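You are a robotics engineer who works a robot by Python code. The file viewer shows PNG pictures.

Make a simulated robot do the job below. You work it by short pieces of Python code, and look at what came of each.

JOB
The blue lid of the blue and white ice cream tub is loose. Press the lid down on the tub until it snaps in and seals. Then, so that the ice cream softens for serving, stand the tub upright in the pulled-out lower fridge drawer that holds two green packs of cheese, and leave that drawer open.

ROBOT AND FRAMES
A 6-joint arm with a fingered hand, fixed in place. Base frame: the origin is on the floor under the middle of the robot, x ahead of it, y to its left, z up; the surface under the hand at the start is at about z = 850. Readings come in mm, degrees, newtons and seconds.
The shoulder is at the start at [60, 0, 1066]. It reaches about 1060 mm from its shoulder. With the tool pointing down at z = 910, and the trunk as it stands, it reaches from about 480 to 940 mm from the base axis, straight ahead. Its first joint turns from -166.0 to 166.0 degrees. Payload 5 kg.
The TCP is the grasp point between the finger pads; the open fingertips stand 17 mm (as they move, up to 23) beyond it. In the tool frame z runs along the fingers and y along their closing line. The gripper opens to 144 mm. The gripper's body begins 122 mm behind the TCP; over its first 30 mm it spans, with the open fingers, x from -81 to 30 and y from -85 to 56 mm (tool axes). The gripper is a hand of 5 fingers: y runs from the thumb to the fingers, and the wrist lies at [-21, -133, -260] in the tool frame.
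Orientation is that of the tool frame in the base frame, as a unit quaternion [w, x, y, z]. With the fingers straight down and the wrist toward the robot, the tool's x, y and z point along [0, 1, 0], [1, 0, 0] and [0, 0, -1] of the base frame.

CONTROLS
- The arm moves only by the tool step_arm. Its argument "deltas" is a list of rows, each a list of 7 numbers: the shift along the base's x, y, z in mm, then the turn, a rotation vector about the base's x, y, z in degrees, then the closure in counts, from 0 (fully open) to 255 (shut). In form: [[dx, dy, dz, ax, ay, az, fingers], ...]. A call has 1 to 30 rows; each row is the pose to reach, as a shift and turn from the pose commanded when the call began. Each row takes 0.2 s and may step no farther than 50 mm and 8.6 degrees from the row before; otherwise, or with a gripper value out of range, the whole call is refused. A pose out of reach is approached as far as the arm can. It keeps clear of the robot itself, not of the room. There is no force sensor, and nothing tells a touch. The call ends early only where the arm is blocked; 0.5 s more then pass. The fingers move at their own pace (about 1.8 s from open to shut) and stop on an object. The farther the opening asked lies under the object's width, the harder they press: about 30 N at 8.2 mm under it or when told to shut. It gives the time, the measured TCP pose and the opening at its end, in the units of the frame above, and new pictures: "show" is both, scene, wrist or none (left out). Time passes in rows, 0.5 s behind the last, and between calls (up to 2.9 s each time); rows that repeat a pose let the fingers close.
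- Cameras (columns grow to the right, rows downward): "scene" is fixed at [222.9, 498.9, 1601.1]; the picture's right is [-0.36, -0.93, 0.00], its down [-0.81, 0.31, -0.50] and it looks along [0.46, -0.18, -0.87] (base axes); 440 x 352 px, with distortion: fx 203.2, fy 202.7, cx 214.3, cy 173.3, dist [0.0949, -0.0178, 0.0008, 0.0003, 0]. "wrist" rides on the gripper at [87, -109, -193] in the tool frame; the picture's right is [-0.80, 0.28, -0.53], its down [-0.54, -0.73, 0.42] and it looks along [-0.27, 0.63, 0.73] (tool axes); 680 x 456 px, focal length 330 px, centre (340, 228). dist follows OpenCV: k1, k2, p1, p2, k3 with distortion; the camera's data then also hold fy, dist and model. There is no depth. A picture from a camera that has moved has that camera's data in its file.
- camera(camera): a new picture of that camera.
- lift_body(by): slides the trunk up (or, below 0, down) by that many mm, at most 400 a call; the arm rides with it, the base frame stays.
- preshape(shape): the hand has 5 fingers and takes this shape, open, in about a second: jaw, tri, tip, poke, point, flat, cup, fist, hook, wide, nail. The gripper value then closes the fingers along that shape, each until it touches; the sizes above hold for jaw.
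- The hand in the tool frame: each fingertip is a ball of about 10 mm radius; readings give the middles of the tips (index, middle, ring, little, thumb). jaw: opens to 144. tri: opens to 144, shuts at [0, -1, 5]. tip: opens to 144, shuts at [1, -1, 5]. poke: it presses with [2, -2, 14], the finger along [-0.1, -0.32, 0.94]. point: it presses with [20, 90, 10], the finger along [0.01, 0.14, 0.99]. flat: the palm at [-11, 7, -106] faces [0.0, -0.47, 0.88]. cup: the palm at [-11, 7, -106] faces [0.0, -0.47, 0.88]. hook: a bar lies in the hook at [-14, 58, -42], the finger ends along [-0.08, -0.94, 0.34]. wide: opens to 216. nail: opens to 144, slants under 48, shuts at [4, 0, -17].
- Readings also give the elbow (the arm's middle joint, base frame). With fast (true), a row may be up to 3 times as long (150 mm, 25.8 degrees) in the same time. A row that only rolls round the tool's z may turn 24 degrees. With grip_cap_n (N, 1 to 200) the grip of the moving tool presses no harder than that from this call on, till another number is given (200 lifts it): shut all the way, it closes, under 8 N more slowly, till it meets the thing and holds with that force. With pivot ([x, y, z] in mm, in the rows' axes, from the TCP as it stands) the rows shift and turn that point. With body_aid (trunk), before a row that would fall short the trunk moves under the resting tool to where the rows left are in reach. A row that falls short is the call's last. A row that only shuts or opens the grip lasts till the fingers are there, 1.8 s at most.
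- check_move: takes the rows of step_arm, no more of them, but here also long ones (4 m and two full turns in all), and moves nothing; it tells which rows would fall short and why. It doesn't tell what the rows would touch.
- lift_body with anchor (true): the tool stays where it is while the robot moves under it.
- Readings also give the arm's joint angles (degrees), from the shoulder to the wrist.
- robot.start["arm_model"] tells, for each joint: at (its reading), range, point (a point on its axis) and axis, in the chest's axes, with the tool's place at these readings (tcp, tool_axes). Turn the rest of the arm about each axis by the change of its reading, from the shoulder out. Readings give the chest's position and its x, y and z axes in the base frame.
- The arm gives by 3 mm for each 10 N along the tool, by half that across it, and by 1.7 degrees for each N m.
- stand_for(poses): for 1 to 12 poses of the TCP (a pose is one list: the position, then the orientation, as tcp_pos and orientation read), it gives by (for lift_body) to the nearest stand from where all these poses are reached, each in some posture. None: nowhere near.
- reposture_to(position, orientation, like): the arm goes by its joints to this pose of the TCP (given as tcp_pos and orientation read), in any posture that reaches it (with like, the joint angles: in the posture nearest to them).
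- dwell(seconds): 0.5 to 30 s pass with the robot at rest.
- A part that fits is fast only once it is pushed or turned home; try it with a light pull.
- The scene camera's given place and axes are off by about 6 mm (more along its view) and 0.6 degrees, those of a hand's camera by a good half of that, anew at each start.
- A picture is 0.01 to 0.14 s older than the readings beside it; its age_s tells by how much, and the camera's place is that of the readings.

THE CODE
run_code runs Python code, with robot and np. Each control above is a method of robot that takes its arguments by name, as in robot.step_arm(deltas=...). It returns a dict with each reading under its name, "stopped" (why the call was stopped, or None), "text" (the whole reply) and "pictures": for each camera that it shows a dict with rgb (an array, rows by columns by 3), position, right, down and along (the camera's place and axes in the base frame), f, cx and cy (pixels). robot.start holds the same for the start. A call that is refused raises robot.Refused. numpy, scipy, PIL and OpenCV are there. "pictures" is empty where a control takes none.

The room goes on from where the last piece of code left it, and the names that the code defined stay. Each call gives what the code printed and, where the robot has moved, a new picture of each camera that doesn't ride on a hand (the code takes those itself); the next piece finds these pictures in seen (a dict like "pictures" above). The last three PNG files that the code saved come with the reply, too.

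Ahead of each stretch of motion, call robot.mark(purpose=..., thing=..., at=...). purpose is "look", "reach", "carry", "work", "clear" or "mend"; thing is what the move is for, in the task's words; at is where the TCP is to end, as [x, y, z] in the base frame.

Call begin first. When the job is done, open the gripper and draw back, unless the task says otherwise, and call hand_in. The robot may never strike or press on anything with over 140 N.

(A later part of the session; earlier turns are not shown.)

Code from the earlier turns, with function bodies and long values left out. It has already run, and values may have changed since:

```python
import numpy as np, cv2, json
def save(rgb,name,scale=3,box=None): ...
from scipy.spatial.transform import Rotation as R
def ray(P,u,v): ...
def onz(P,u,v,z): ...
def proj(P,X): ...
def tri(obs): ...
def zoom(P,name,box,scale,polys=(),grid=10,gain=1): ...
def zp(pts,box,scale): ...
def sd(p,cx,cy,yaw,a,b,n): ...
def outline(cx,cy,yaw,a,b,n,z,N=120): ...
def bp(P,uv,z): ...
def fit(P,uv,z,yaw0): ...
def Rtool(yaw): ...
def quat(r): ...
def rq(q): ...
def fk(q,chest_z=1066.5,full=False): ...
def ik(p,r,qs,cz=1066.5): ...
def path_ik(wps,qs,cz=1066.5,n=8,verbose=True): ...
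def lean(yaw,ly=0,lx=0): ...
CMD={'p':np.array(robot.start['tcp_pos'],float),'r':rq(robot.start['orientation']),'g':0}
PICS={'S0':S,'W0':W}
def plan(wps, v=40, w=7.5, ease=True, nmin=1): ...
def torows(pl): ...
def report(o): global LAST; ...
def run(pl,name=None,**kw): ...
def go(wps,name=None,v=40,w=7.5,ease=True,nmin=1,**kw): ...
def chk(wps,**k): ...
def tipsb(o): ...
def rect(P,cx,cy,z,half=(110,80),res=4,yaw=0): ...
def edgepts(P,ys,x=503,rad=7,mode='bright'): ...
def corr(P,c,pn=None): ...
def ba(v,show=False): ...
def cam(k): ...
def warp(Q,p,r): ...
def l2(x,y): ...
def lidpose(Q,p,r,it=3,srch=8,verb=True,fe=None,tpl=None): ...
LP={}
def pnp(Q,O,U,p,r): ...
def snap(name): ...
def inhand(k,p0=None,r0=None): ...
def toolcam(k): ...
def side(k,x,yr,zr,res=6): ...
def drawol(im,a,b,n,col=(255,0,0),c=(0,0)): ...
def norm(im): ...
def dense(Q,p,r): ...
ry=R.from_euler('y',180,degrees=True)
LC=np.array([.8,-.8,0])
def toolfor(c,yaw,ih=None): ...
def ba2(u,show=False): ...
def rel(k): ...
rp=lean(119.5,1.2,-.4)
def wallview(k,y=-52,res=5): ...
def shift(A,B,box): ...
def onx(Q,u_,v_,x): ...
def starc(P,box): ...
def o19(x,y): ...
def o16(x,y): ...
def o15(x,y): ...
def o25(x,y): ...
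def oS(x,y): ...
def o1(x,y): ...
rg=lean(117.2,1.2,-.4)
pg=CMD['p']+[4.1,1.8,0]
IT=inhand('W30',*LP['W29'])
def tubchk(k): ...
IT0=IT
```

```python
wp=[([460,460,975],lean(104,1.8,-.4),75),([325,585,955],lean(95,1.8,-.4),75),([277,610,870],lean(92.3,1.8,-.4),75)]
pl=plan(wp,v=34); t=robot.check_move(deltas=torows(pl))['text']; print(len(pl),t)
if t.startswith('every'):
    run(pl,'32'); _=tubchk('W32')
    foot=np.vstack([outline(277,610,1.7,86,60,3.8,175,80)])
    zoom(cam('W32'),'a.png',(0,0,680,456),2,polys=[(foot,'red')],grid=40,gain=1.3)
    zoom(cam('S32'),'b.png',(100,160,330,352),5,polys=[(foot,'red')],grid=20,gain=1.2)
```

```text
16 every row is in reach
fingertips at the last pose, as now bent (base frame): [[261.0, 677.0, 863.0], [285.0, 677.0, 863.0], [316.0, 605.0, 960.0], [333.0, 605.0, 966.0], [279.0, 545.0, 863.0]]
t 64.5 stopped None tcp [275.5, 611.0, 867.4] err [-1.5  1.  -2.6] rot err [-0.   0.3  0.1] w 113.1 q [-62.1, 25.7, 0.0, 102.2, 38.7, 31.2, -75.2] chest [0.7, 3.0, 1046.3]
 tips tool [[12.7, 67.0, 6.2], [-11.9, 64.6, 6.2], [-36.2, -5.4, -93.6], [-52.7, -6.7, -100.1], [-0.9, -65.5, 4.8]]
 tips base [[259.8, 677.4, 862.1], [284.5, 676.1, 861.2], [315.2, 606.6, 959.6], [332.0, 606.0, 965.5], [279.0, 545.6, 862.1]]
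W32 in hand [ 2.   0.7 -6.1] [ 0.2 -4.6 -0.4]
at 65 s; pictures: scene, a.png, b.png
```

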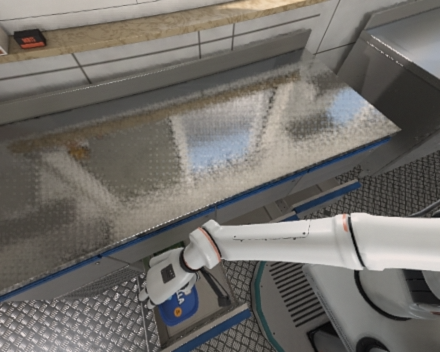

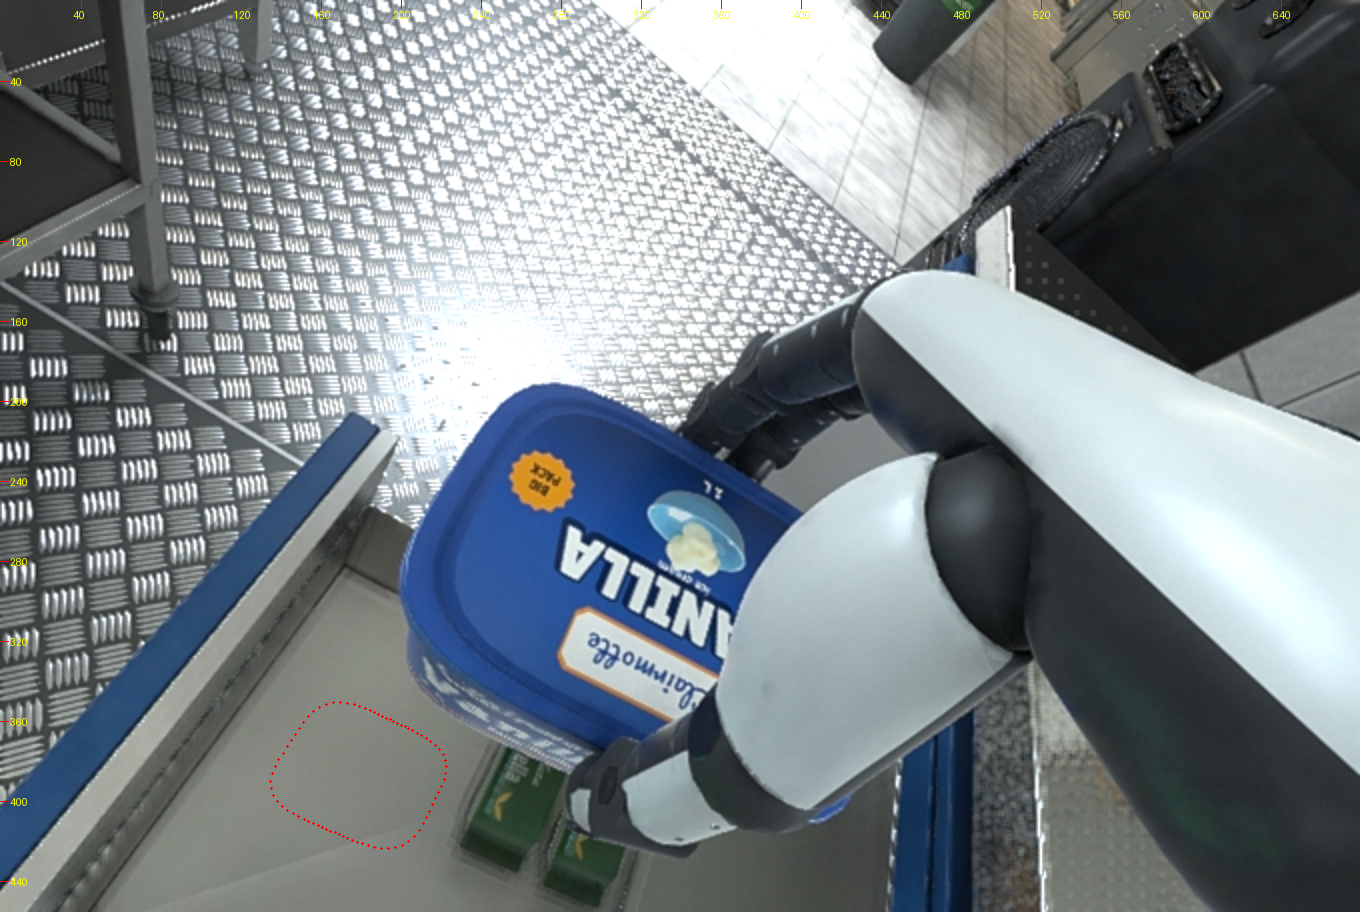

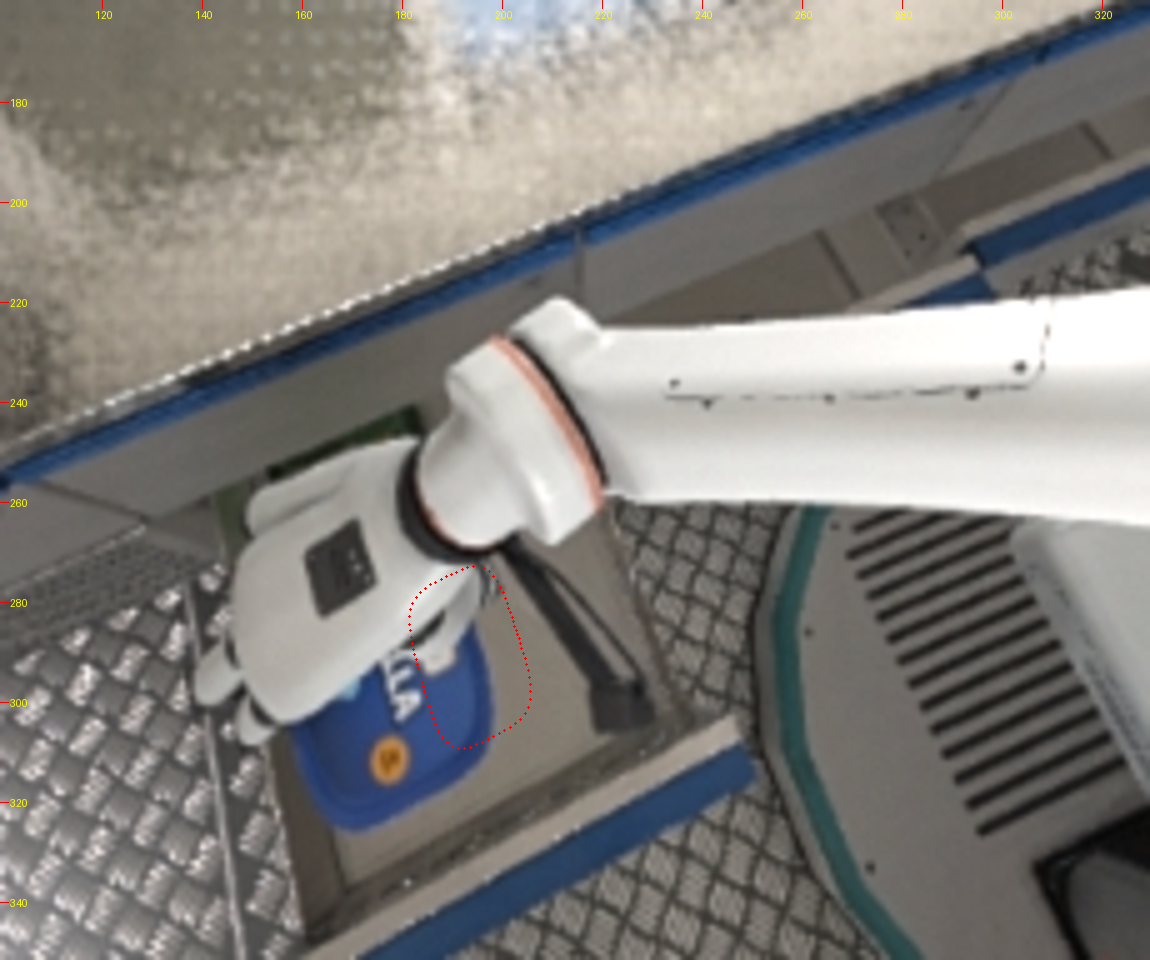

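```python
o=robot.lift_body(by=-400); CMD['p']=CMD['p']+[0,0,-400]; report(o); print(o['text'] if o['stopped'] else '')
snap('33'); _=tubchk('W33')
zoom(cam('W33'),'a.png',(0,0,680,456),2,polys=[(foot,'red')],grid=40,gain=1.5)
zoom(cam('S33'),'b.png',(100,160,330,352),5,polys=[(foot,'red')],grid=20,gain=1.2)
```

```text
t 69.9 stopped None tcp [275.4, 610.7, 467.2] err [-1.6  0.7 -2.8] rot err [-0.   0.3  0.1] w 113.9 q [-62.1, 25.8, 0.0, 101.9, 38.5, 31.3, -75.0] chest [0.8, 1.4, 645.6]
 tips tool [[12.7, 67.0, 6.2], [-12.6, 64.7, 5.9], [-36.2, -5.4, -93.6], [-52.7, -6.7, -100.1], [0.6, -66.7, 5.2]]
 tips base [[259.7, 677.1, 461.9], [285.1, 675.9, 461.3], [315.1, 606.3, 559.4], [331.9, 605.7, 565.3], [277.4, 544.1, 461.6]]

taken
W33 in hand [ 2.3  0.9 -6.1] [-0.  -5.6 -0.7]
at 70 s; pictures: scene, a.png, b.png
```

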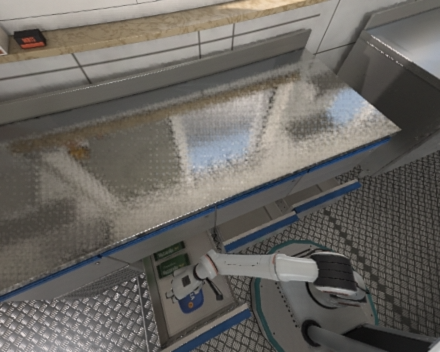

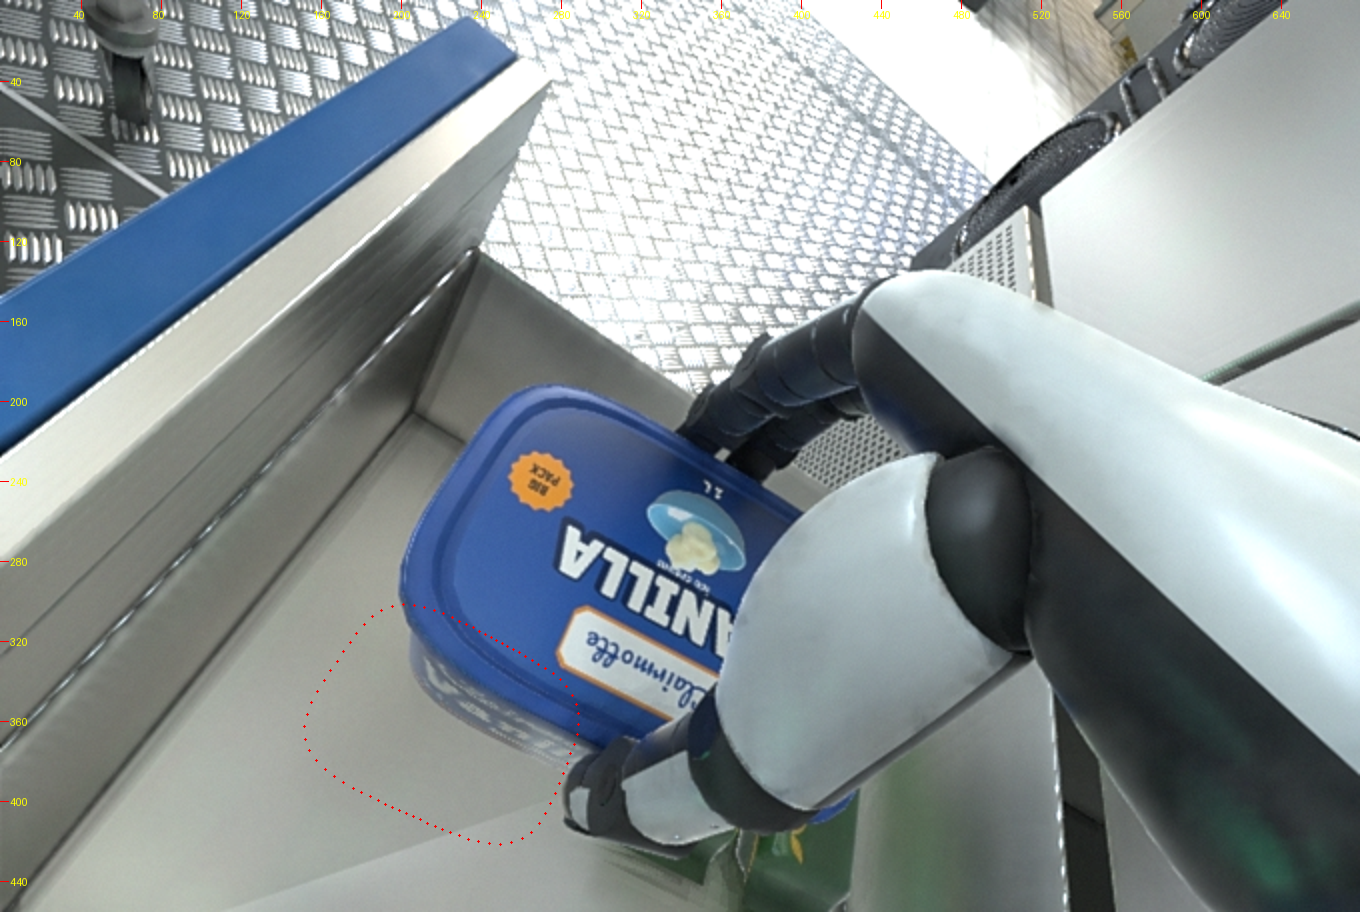

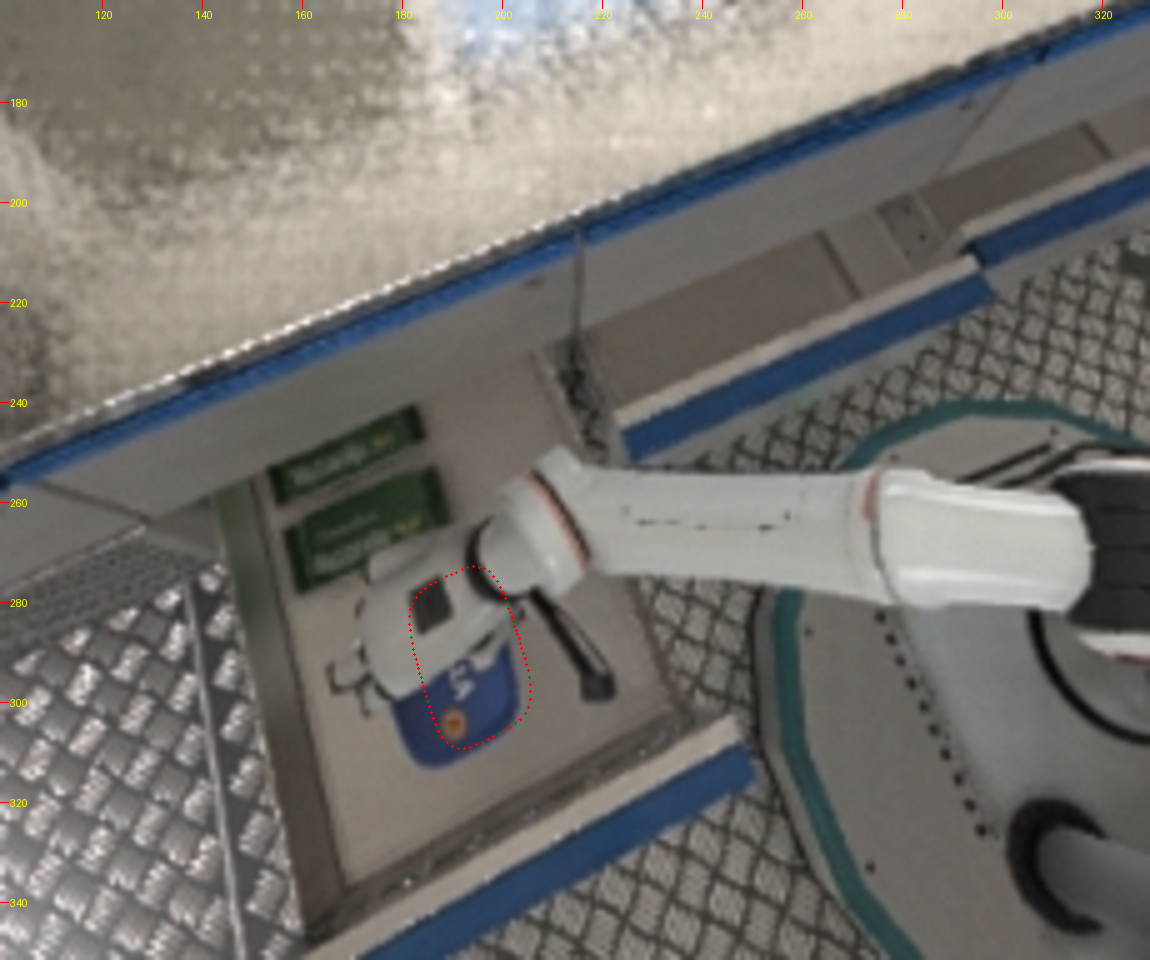

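```python
def o2(k,x,y): return (cam(k),*zp([(x,y)],(0,0),2)[0])
X,e=tri([o19(821,621),o16(421,468),o15(324,437),o25(985,663),o2('W33',414,412),o2('W32',344,567)]); print(X,e)
print(tri([o16(594,874),o15(565,865),o1(155,522),o2('W32',461,848)]))
ZF=X[2]
rt=rq(LAST['orientation']); ih=tubchk('W33'); print('tub rpy in world',(rt*ih[1]).as_euler('xyz',degrees=True))
rpl=lean(92.3,4.9,-.4); print('after',(rpl*CMD['r'].inv()*rt*ih[1]).as_euler('xyz',degrees=True))
wp=[([276,620,ZF+87+3+18],rpl,75)]
pl=plan(wp,v=30); t=robot.check_move(deltas=torows(pl))['text']; print(len(pl),t); path_ik([(wp[0][0],rpl),([276,620,ZF+85],rpl)],LAST['joint angles'],645.6)
if t.startswith('every') and 165<ZF<190:
    run(pl,'34'); _=tubchk('W34')
    foot=outline(276,620,1.7,78,52,3.8,ZF,80)
    zoom(cam('W34'),'a.png',(0,0,680,456),2,polys=[(foot,'red')],grid=40,gain=1.5)
    zoom(cam('S34'),'b.png',(100,160,330,352),5,grid=20,gain=1.2)
```

```text
[123.9 805.1 160.3] [array([ 0.2, -0.1]), array([-0.6, -0.3]), array([-0.1, -0. ]), array([-1.3,  0.3]), array([ 0.2, -0.6]), array([ 1.9, -0.3])]
(array([413.7, 587. , 188.6]), [array([-1.2, -0.8]), array([-0.5,  0.9]), array([ 1. , -0.1]), array([ 1. , -0.3])])
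W33 in hand [ 2.3  0.9 -6.1] [-0.  -5.6 -0.7]
tub rpy in world [ 0.3 -3.6  1.6]
after [ 0.3 -0.5  1.7]
8 every row is in reach
fingertips at the last pose, as now bent (base frame): [[260.0, 687.0, 261.0], [285.0, 686.0, 258.0], [319.0, 616.0, 354.0], [337.0, 615.0, 360.0], [277.0, 555.0, 259.0]]
[276.  620.  268.3] q [ -61.6   49.5    0.    97.    78.9   25.1 -114.1] err 0.0 dq 5 elbow [201.8 258.6 845.2] wrist [325.  486.8 524.9]
[276.  620.  245.3] q [ -61.6   52.5    0.    95.8   83.3   25.  -118.8] err 0.0 dq 1 elbow [206.4 267.3 830. ] wrist [325.  486.7 501.9]
at 70 s; pictures: scene
```

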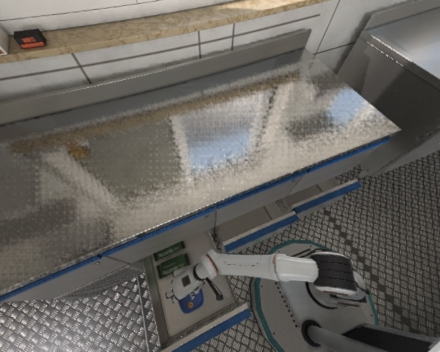

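```python
go([([276,620,280],rpl,75)],'34',v=30); _=tubchk('W34')
zoom(cam('W34'),'a.png',(0,0,680,456),2,grid=40,gain=1.5)
zoom(cam('S34'),'b.png',(100,160,330,352),5,grid=20,gain=1.2)
```

```text
t 72.5 stopped None tcp [275.1, 621.1, 276.1] err [-0.9  1.1 -3.9] rot err [-0.1  0.   0.1] w 112.9 q [-61.6, 48.3, 0.0, 97.5, 77.3, 25.2, -112.5] chest [0.8, 1.6, 645.6]
 tips tool [[12.7, 67.0, 6.2], [-12.6, 64.7, 5.9], [-36.2, -5.4, -93.6], [-52.7, -6.7, -100.1], [0.6, -66.7, 5.2]]
 tips base [[259.1, 687.5, 271.4], [284.4, 686.3, 269.5], [319.4, 617.0, 366.2], [336.4, 616.4, 371.3], [276.8, 554.4, 270.6]]
W34 in hand [ 2.5  0.6 -6.3] [ 0.3 -7.1 -0.7]
at 73 s; pictures: scene, a.png, b.png
```

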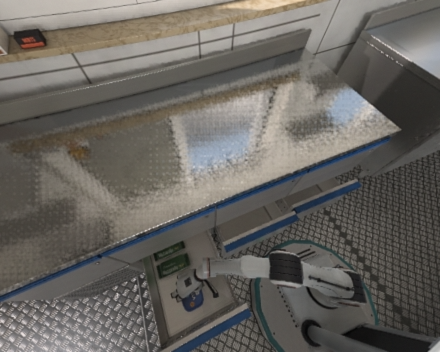

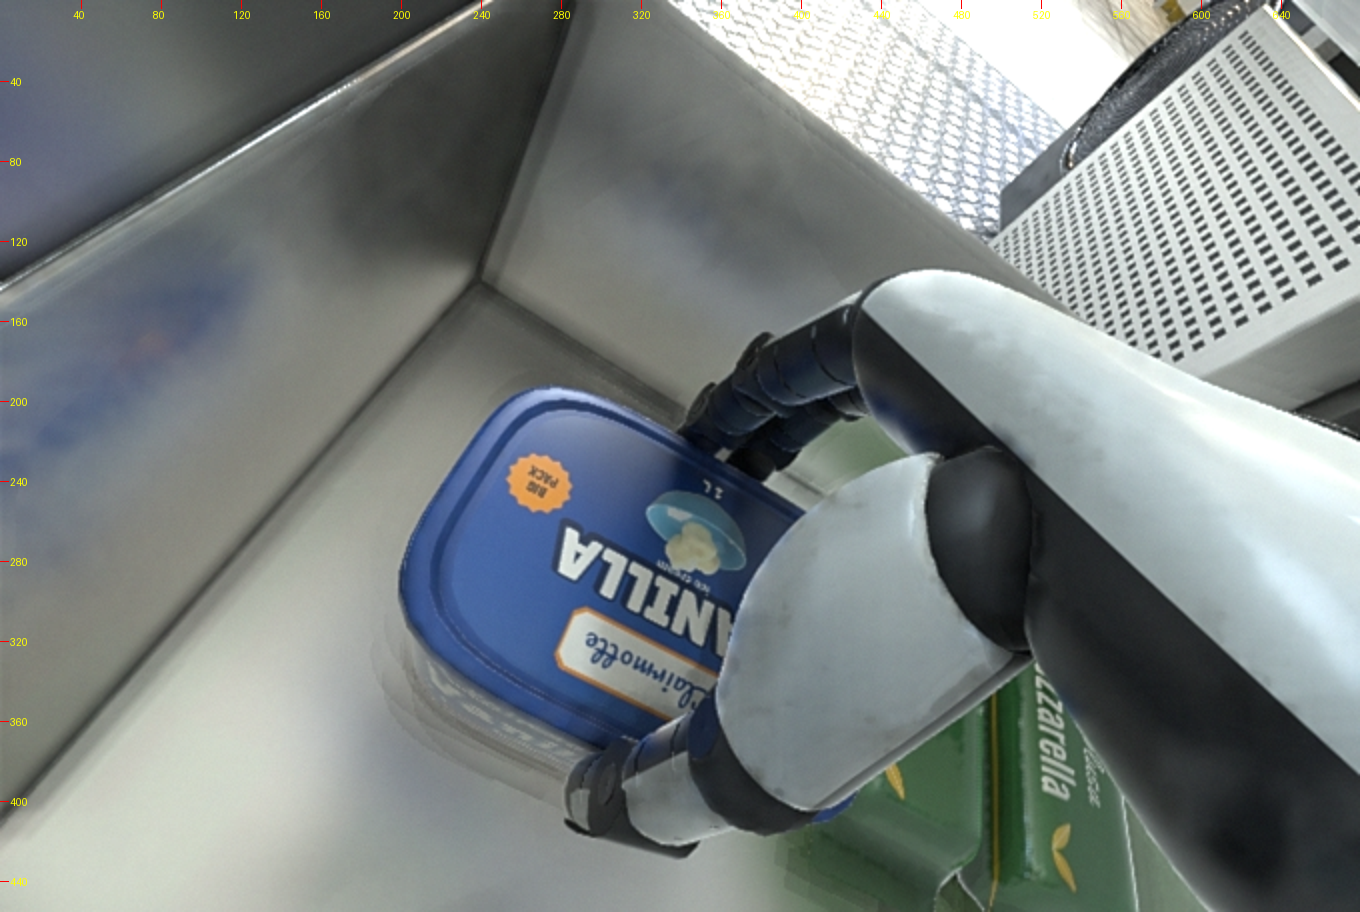

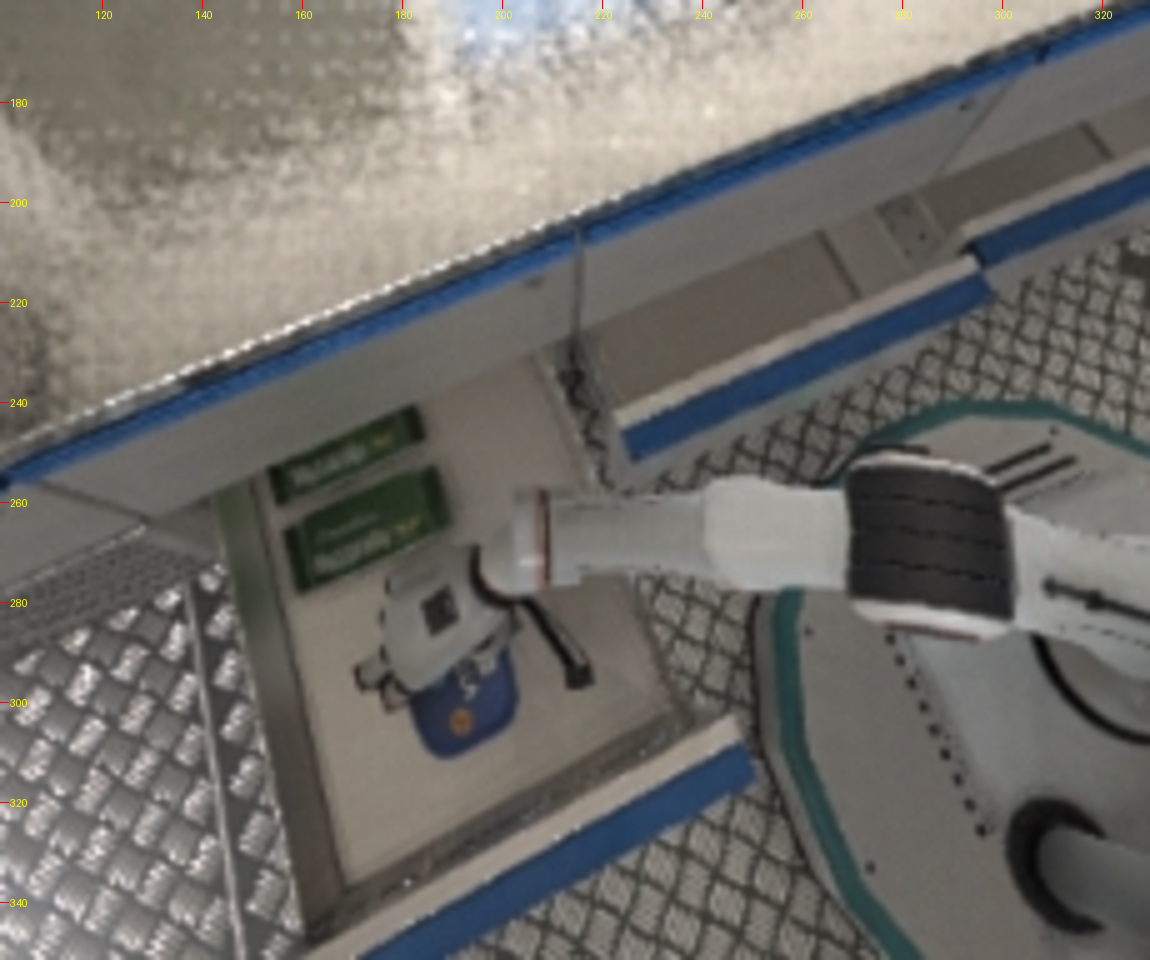

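```python
print(tri([o19(821,621),o16(421,468),o15(324,437),o25(985,663),o2('W33',414,412),o2('W32',344,567),o2('W34',480,281)]))
print(tri([o2('W33',414,412),o2('W32',344,567),o2('W34',480,281)]))
rt=rq(LAST['orientation']); ih=tubchk('W34'); print('tub rpy in world',(rt*ih[1]).as_euler('xyz',degrees=True),'lid z',(rt.apply(ih[0])+LAST['tcp_pos'])[2])
```

```text
(array([123.4, 805.4, 160. ]), [array([ 0.2, -0.2]), array([-0.7, -0.4]), array([-0.3, -0.1]), array([-1.3,  0.2]), array([-0. , -0.8]), array([ 1.7, -0.4]), array([1.6, 1.5])])
(array([122.8, 800.6, 165.6]), [array([-1.3, -0.8]), array([0.7, 0.3]), array([0.4, 0.3])])
W34 in hand [ 2.5  0.6 -6.3] [ 0.3 -7.1 -0.7]
tub rpy in world [ 0.5 -2.2  1.7] lid z 282.62690056732424
at 73 s; pictures: none, as the robot has not moved
```

```python
rpl=lean(92.3,5.6,-.4)
run([(np.array([276,620,z],float),rpl,75) for z in (271,262,256,252,250)],'35'); ih=tubchk('W35')
rt=rq(LAST['orientation']); print('tub rpy in world',(rt*ih[1]).as_euler('xyz',degrees=True),'lid z',(rt.apply(ih[0])+LAST['tcp_pos'])[2])
zoom(cam('W35'),'a.png',(150,150,470,456),4,grid=40,gain=1.5)
```

```text
t 74.0 stopped None tcp [275.9, 620.4, 249.5] err [-0.1  0.4 -0.5] rot err [ 0.2  0.4 -0. ] w 112.2 q [-61.2, 52.2, 0.0, 95.7, 81.5, 26.3, -117.5] chest [0.8, 1.5, 645.6]
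 tips tool [[12.7, 67.0, 6.2], [-12.6, 64.7, 5.9], [-36.2, -5.4, -93.6], [-52.7, -6.7, -100.1], [0.6, -66.7, 5.2]]
 tips base [[260.0, 686.9, 245.3], [285.2, 685.6, 243.0], [321.8, 615.9, 338.8], [339.0, 615.2, 343.5], [277.4, 553.8, 243.7]]
W35 in hand [ 2.6  0.7 -6.9] [ 0.1 -6.1 -0.9]
tub rpy in world [ 0.6 -0.1  1.4] lid z 256.65769444985114
at 74 s; pictures: scene, a.png
```

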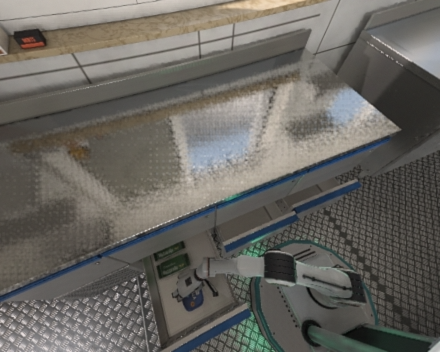

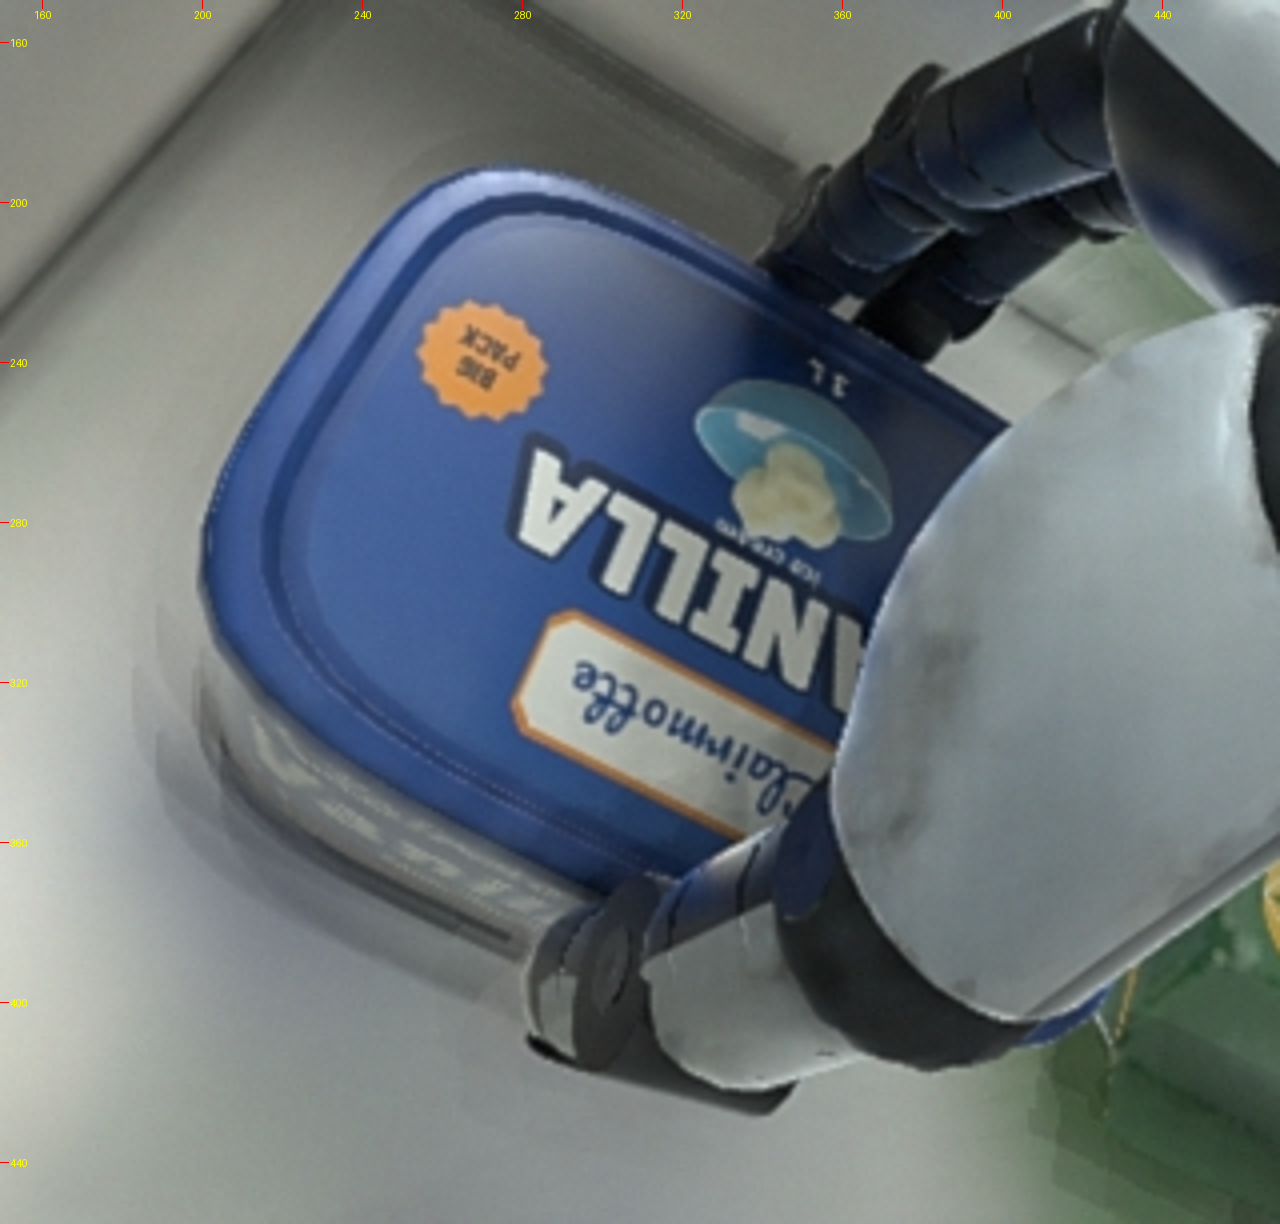

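```python
robot.mark(purpose='clear',thing='ice cream tub',at=[277,615,580])
p0=CMD['p'].copy()
run([(p0,rpl,0),(p0+[0,0,14],rpl,0),(p0+[0,0,40],rpl,0)],'36')
_=inhand('W36',np.array([273,621,256.5]),R.from_euler('z',1.5,degrees=True))
wp=[([277,615,580],lean(92.3,2,-.4),0)]
pl=plan(wp,v=45); t=robot.check_move(deltas=torows(pl))['text']; print(t)
if t.startswith('every'): run(pl,'37')
zoom(cam('W36'),'a.png',(100,150,470,456),3.5,grid=40,gain=1.5)
save(PICS['W37']['rgb'],'w.png',2)
save(np.hstack([np.asarray(PICS[k]['rgb'])[160:352,125:375] for k in('S0','S37')]),'b.png',3.5)
```

```text
t 79.9 stopped None tcp [273.3, 620.0, 286.0] err [-2.7  0.  -4. ] rot err [ 0.3  0.  -0. ] w 135.8 q [-61.3, 47.3, 0.0, 97.8, 75.6, 26.4, -111.0] chest [0.8, 1.4, 645.5]
 tips tool [[11.5, 82.1, 4.9], [-12.3, 81.7, 4.5], [-35.1, -10.0, -78.9], [-51.0, -11.4, -87.8], [-0.2, -83.3, 3.2]]
 tips base [[258.1, 701.6, 283.2], [281.9, 702.2, 281.3], [316.3, 610.8, 361.0], [333.1, 610.0, 368.3], [276.5, 536.8, 281.8]]
lid [272.7 622.8 254.4] rpy [-0.2 -0.1  2. ] n 13 rms 0.03
tips in lid frame [[-11.8, 79.2, 29.1], [11.9, 78.9, 27.2], [43.3, -13.8, 106.5], [60.0, -15.3, 113.7], [0.8, -86.2, 27.1]]
lid in tool [-2.6  2.4 31.5] [-0.9 -5.7 -0.3]
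every row is in reach
fingertips at the last pose, as now bent (base frame): [[260.0, 697.0, 573.0], [284.0, 698.0, 572.0], [314.0, 606.0, 654.0], [332.0, 605.0, 663.0], [279.0, 533.0, 573.0]]
t 82.2 stopped None tcp [277.2, 615.0, 579.0] err [ 0.2  0.  -1. ] rot err [ 0.1 -0.1 -0.1] w 135.8 q [-62.2, 18.7, 0.0, 95.2, 21.4, 43.8, -62.0] chest [0.7, 1.2, 645.6]
 tips tool [[11.5, 82.1, 4.9], [-12.3, 81.7, 4.5], [-35.1, -10.0, -78.9], [-51.0, -11.4, -87.8], [-0.2, -83.3, 3.2]]
 tips base [[262.4, 696.6, 575.2], [286.2, 697.1, 574.8], [315.3, 605.8, 656.6], [331.6, 604.9, 664.9], [280.4, 531.8, 575.1]]
at 82 s; pictures: scene, a.png, w.png, b.png
```

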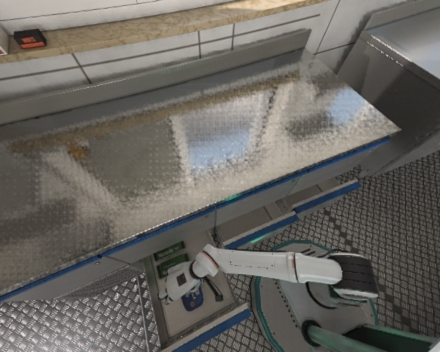

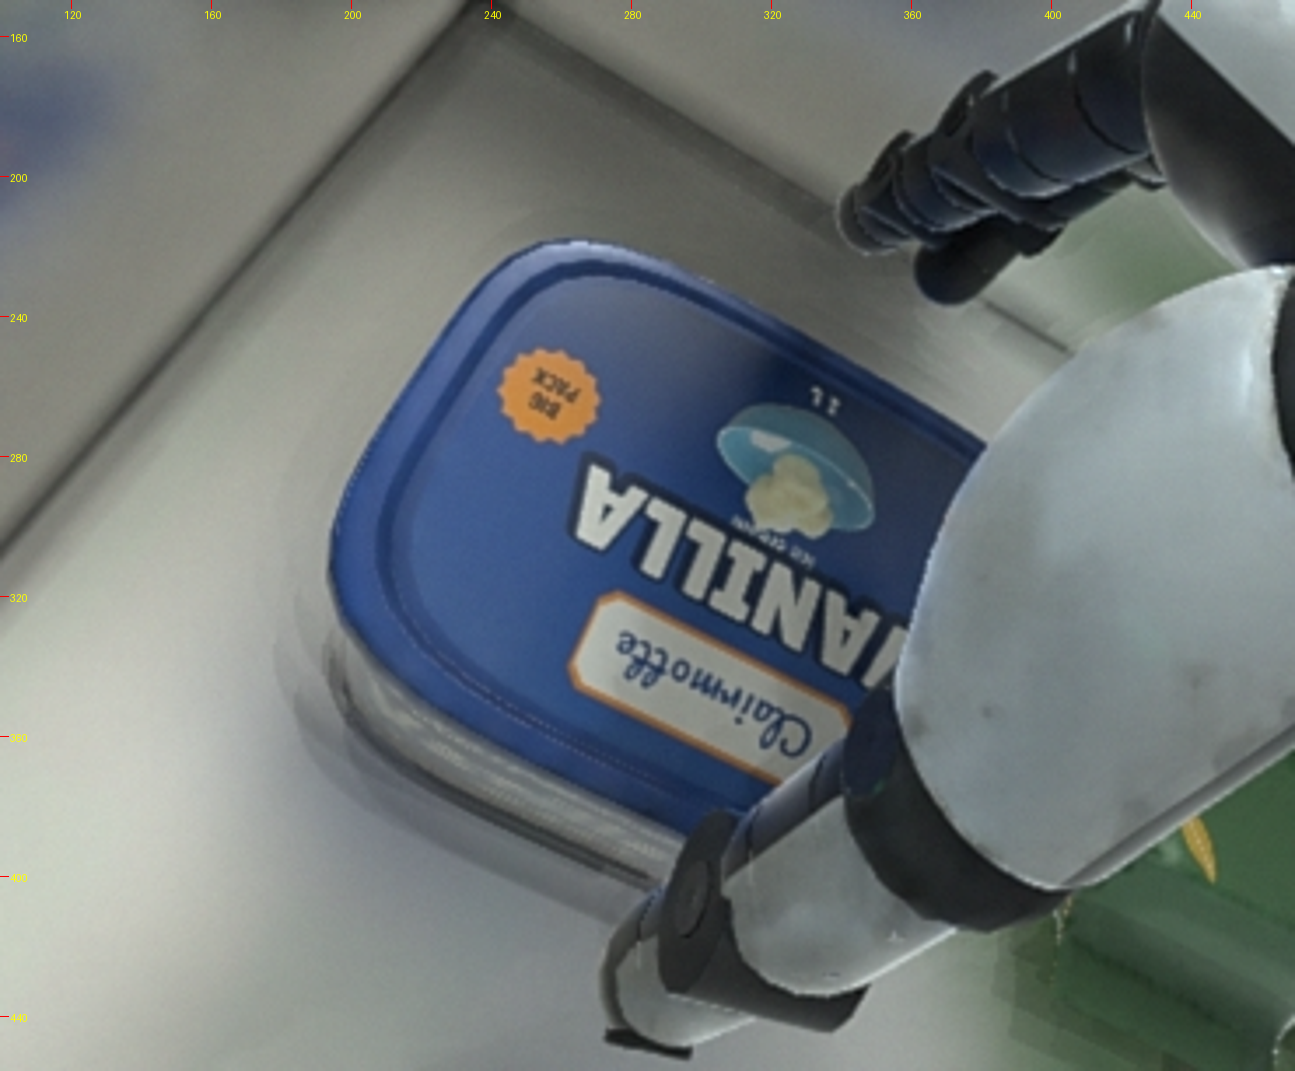

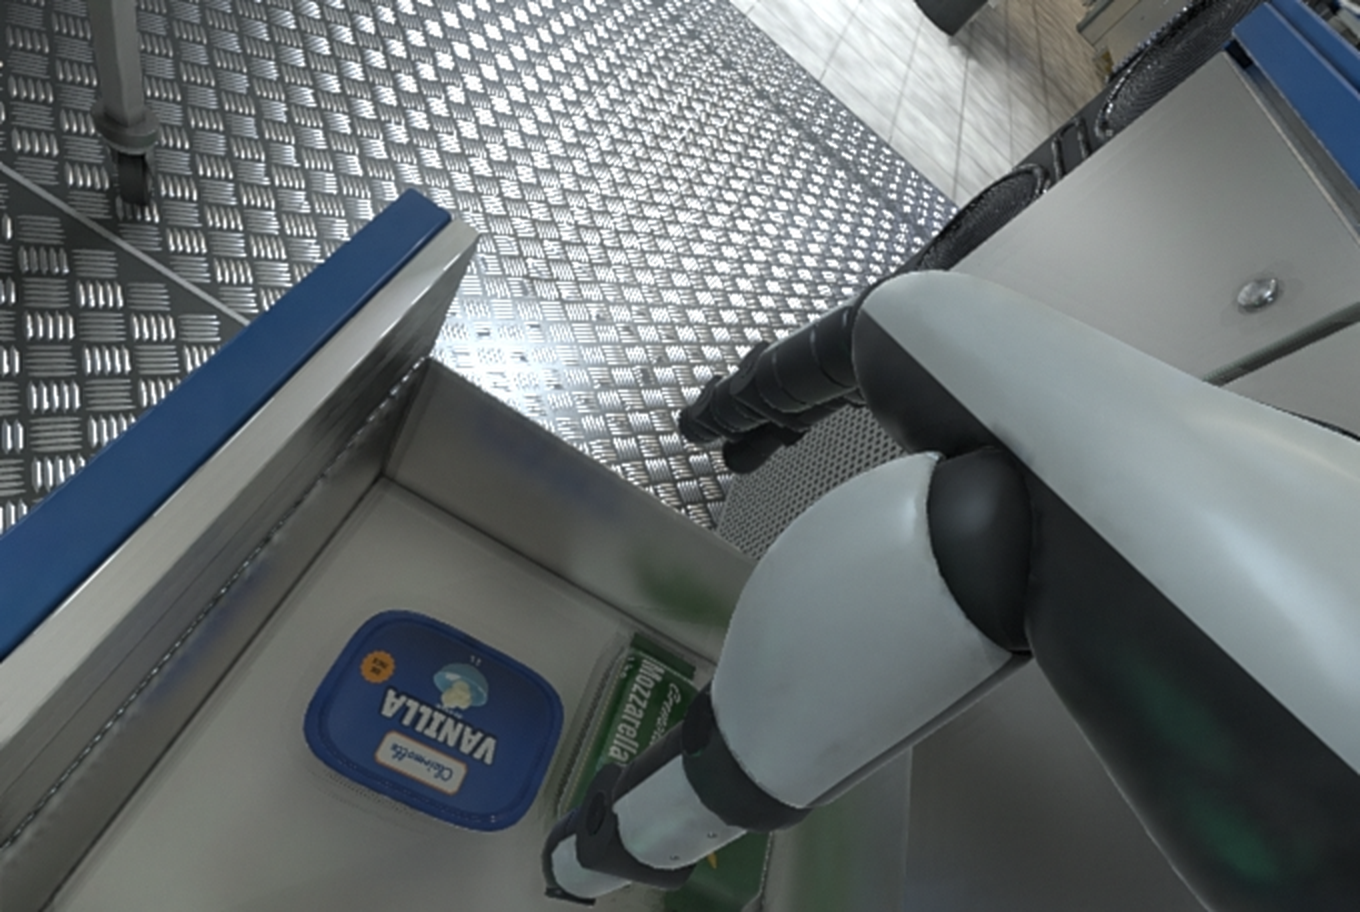

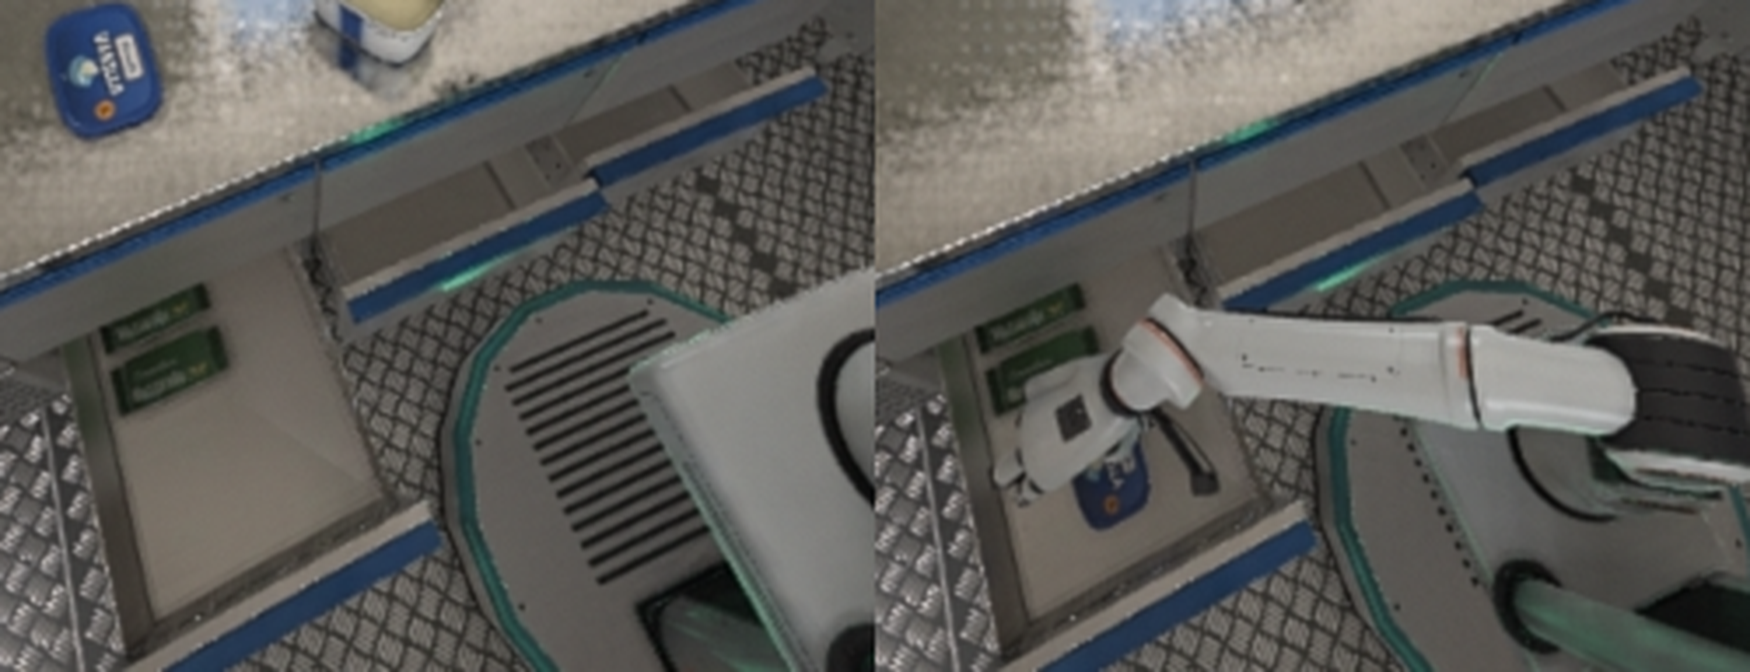

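Request:
hand_in()

```text
Handed in.
```

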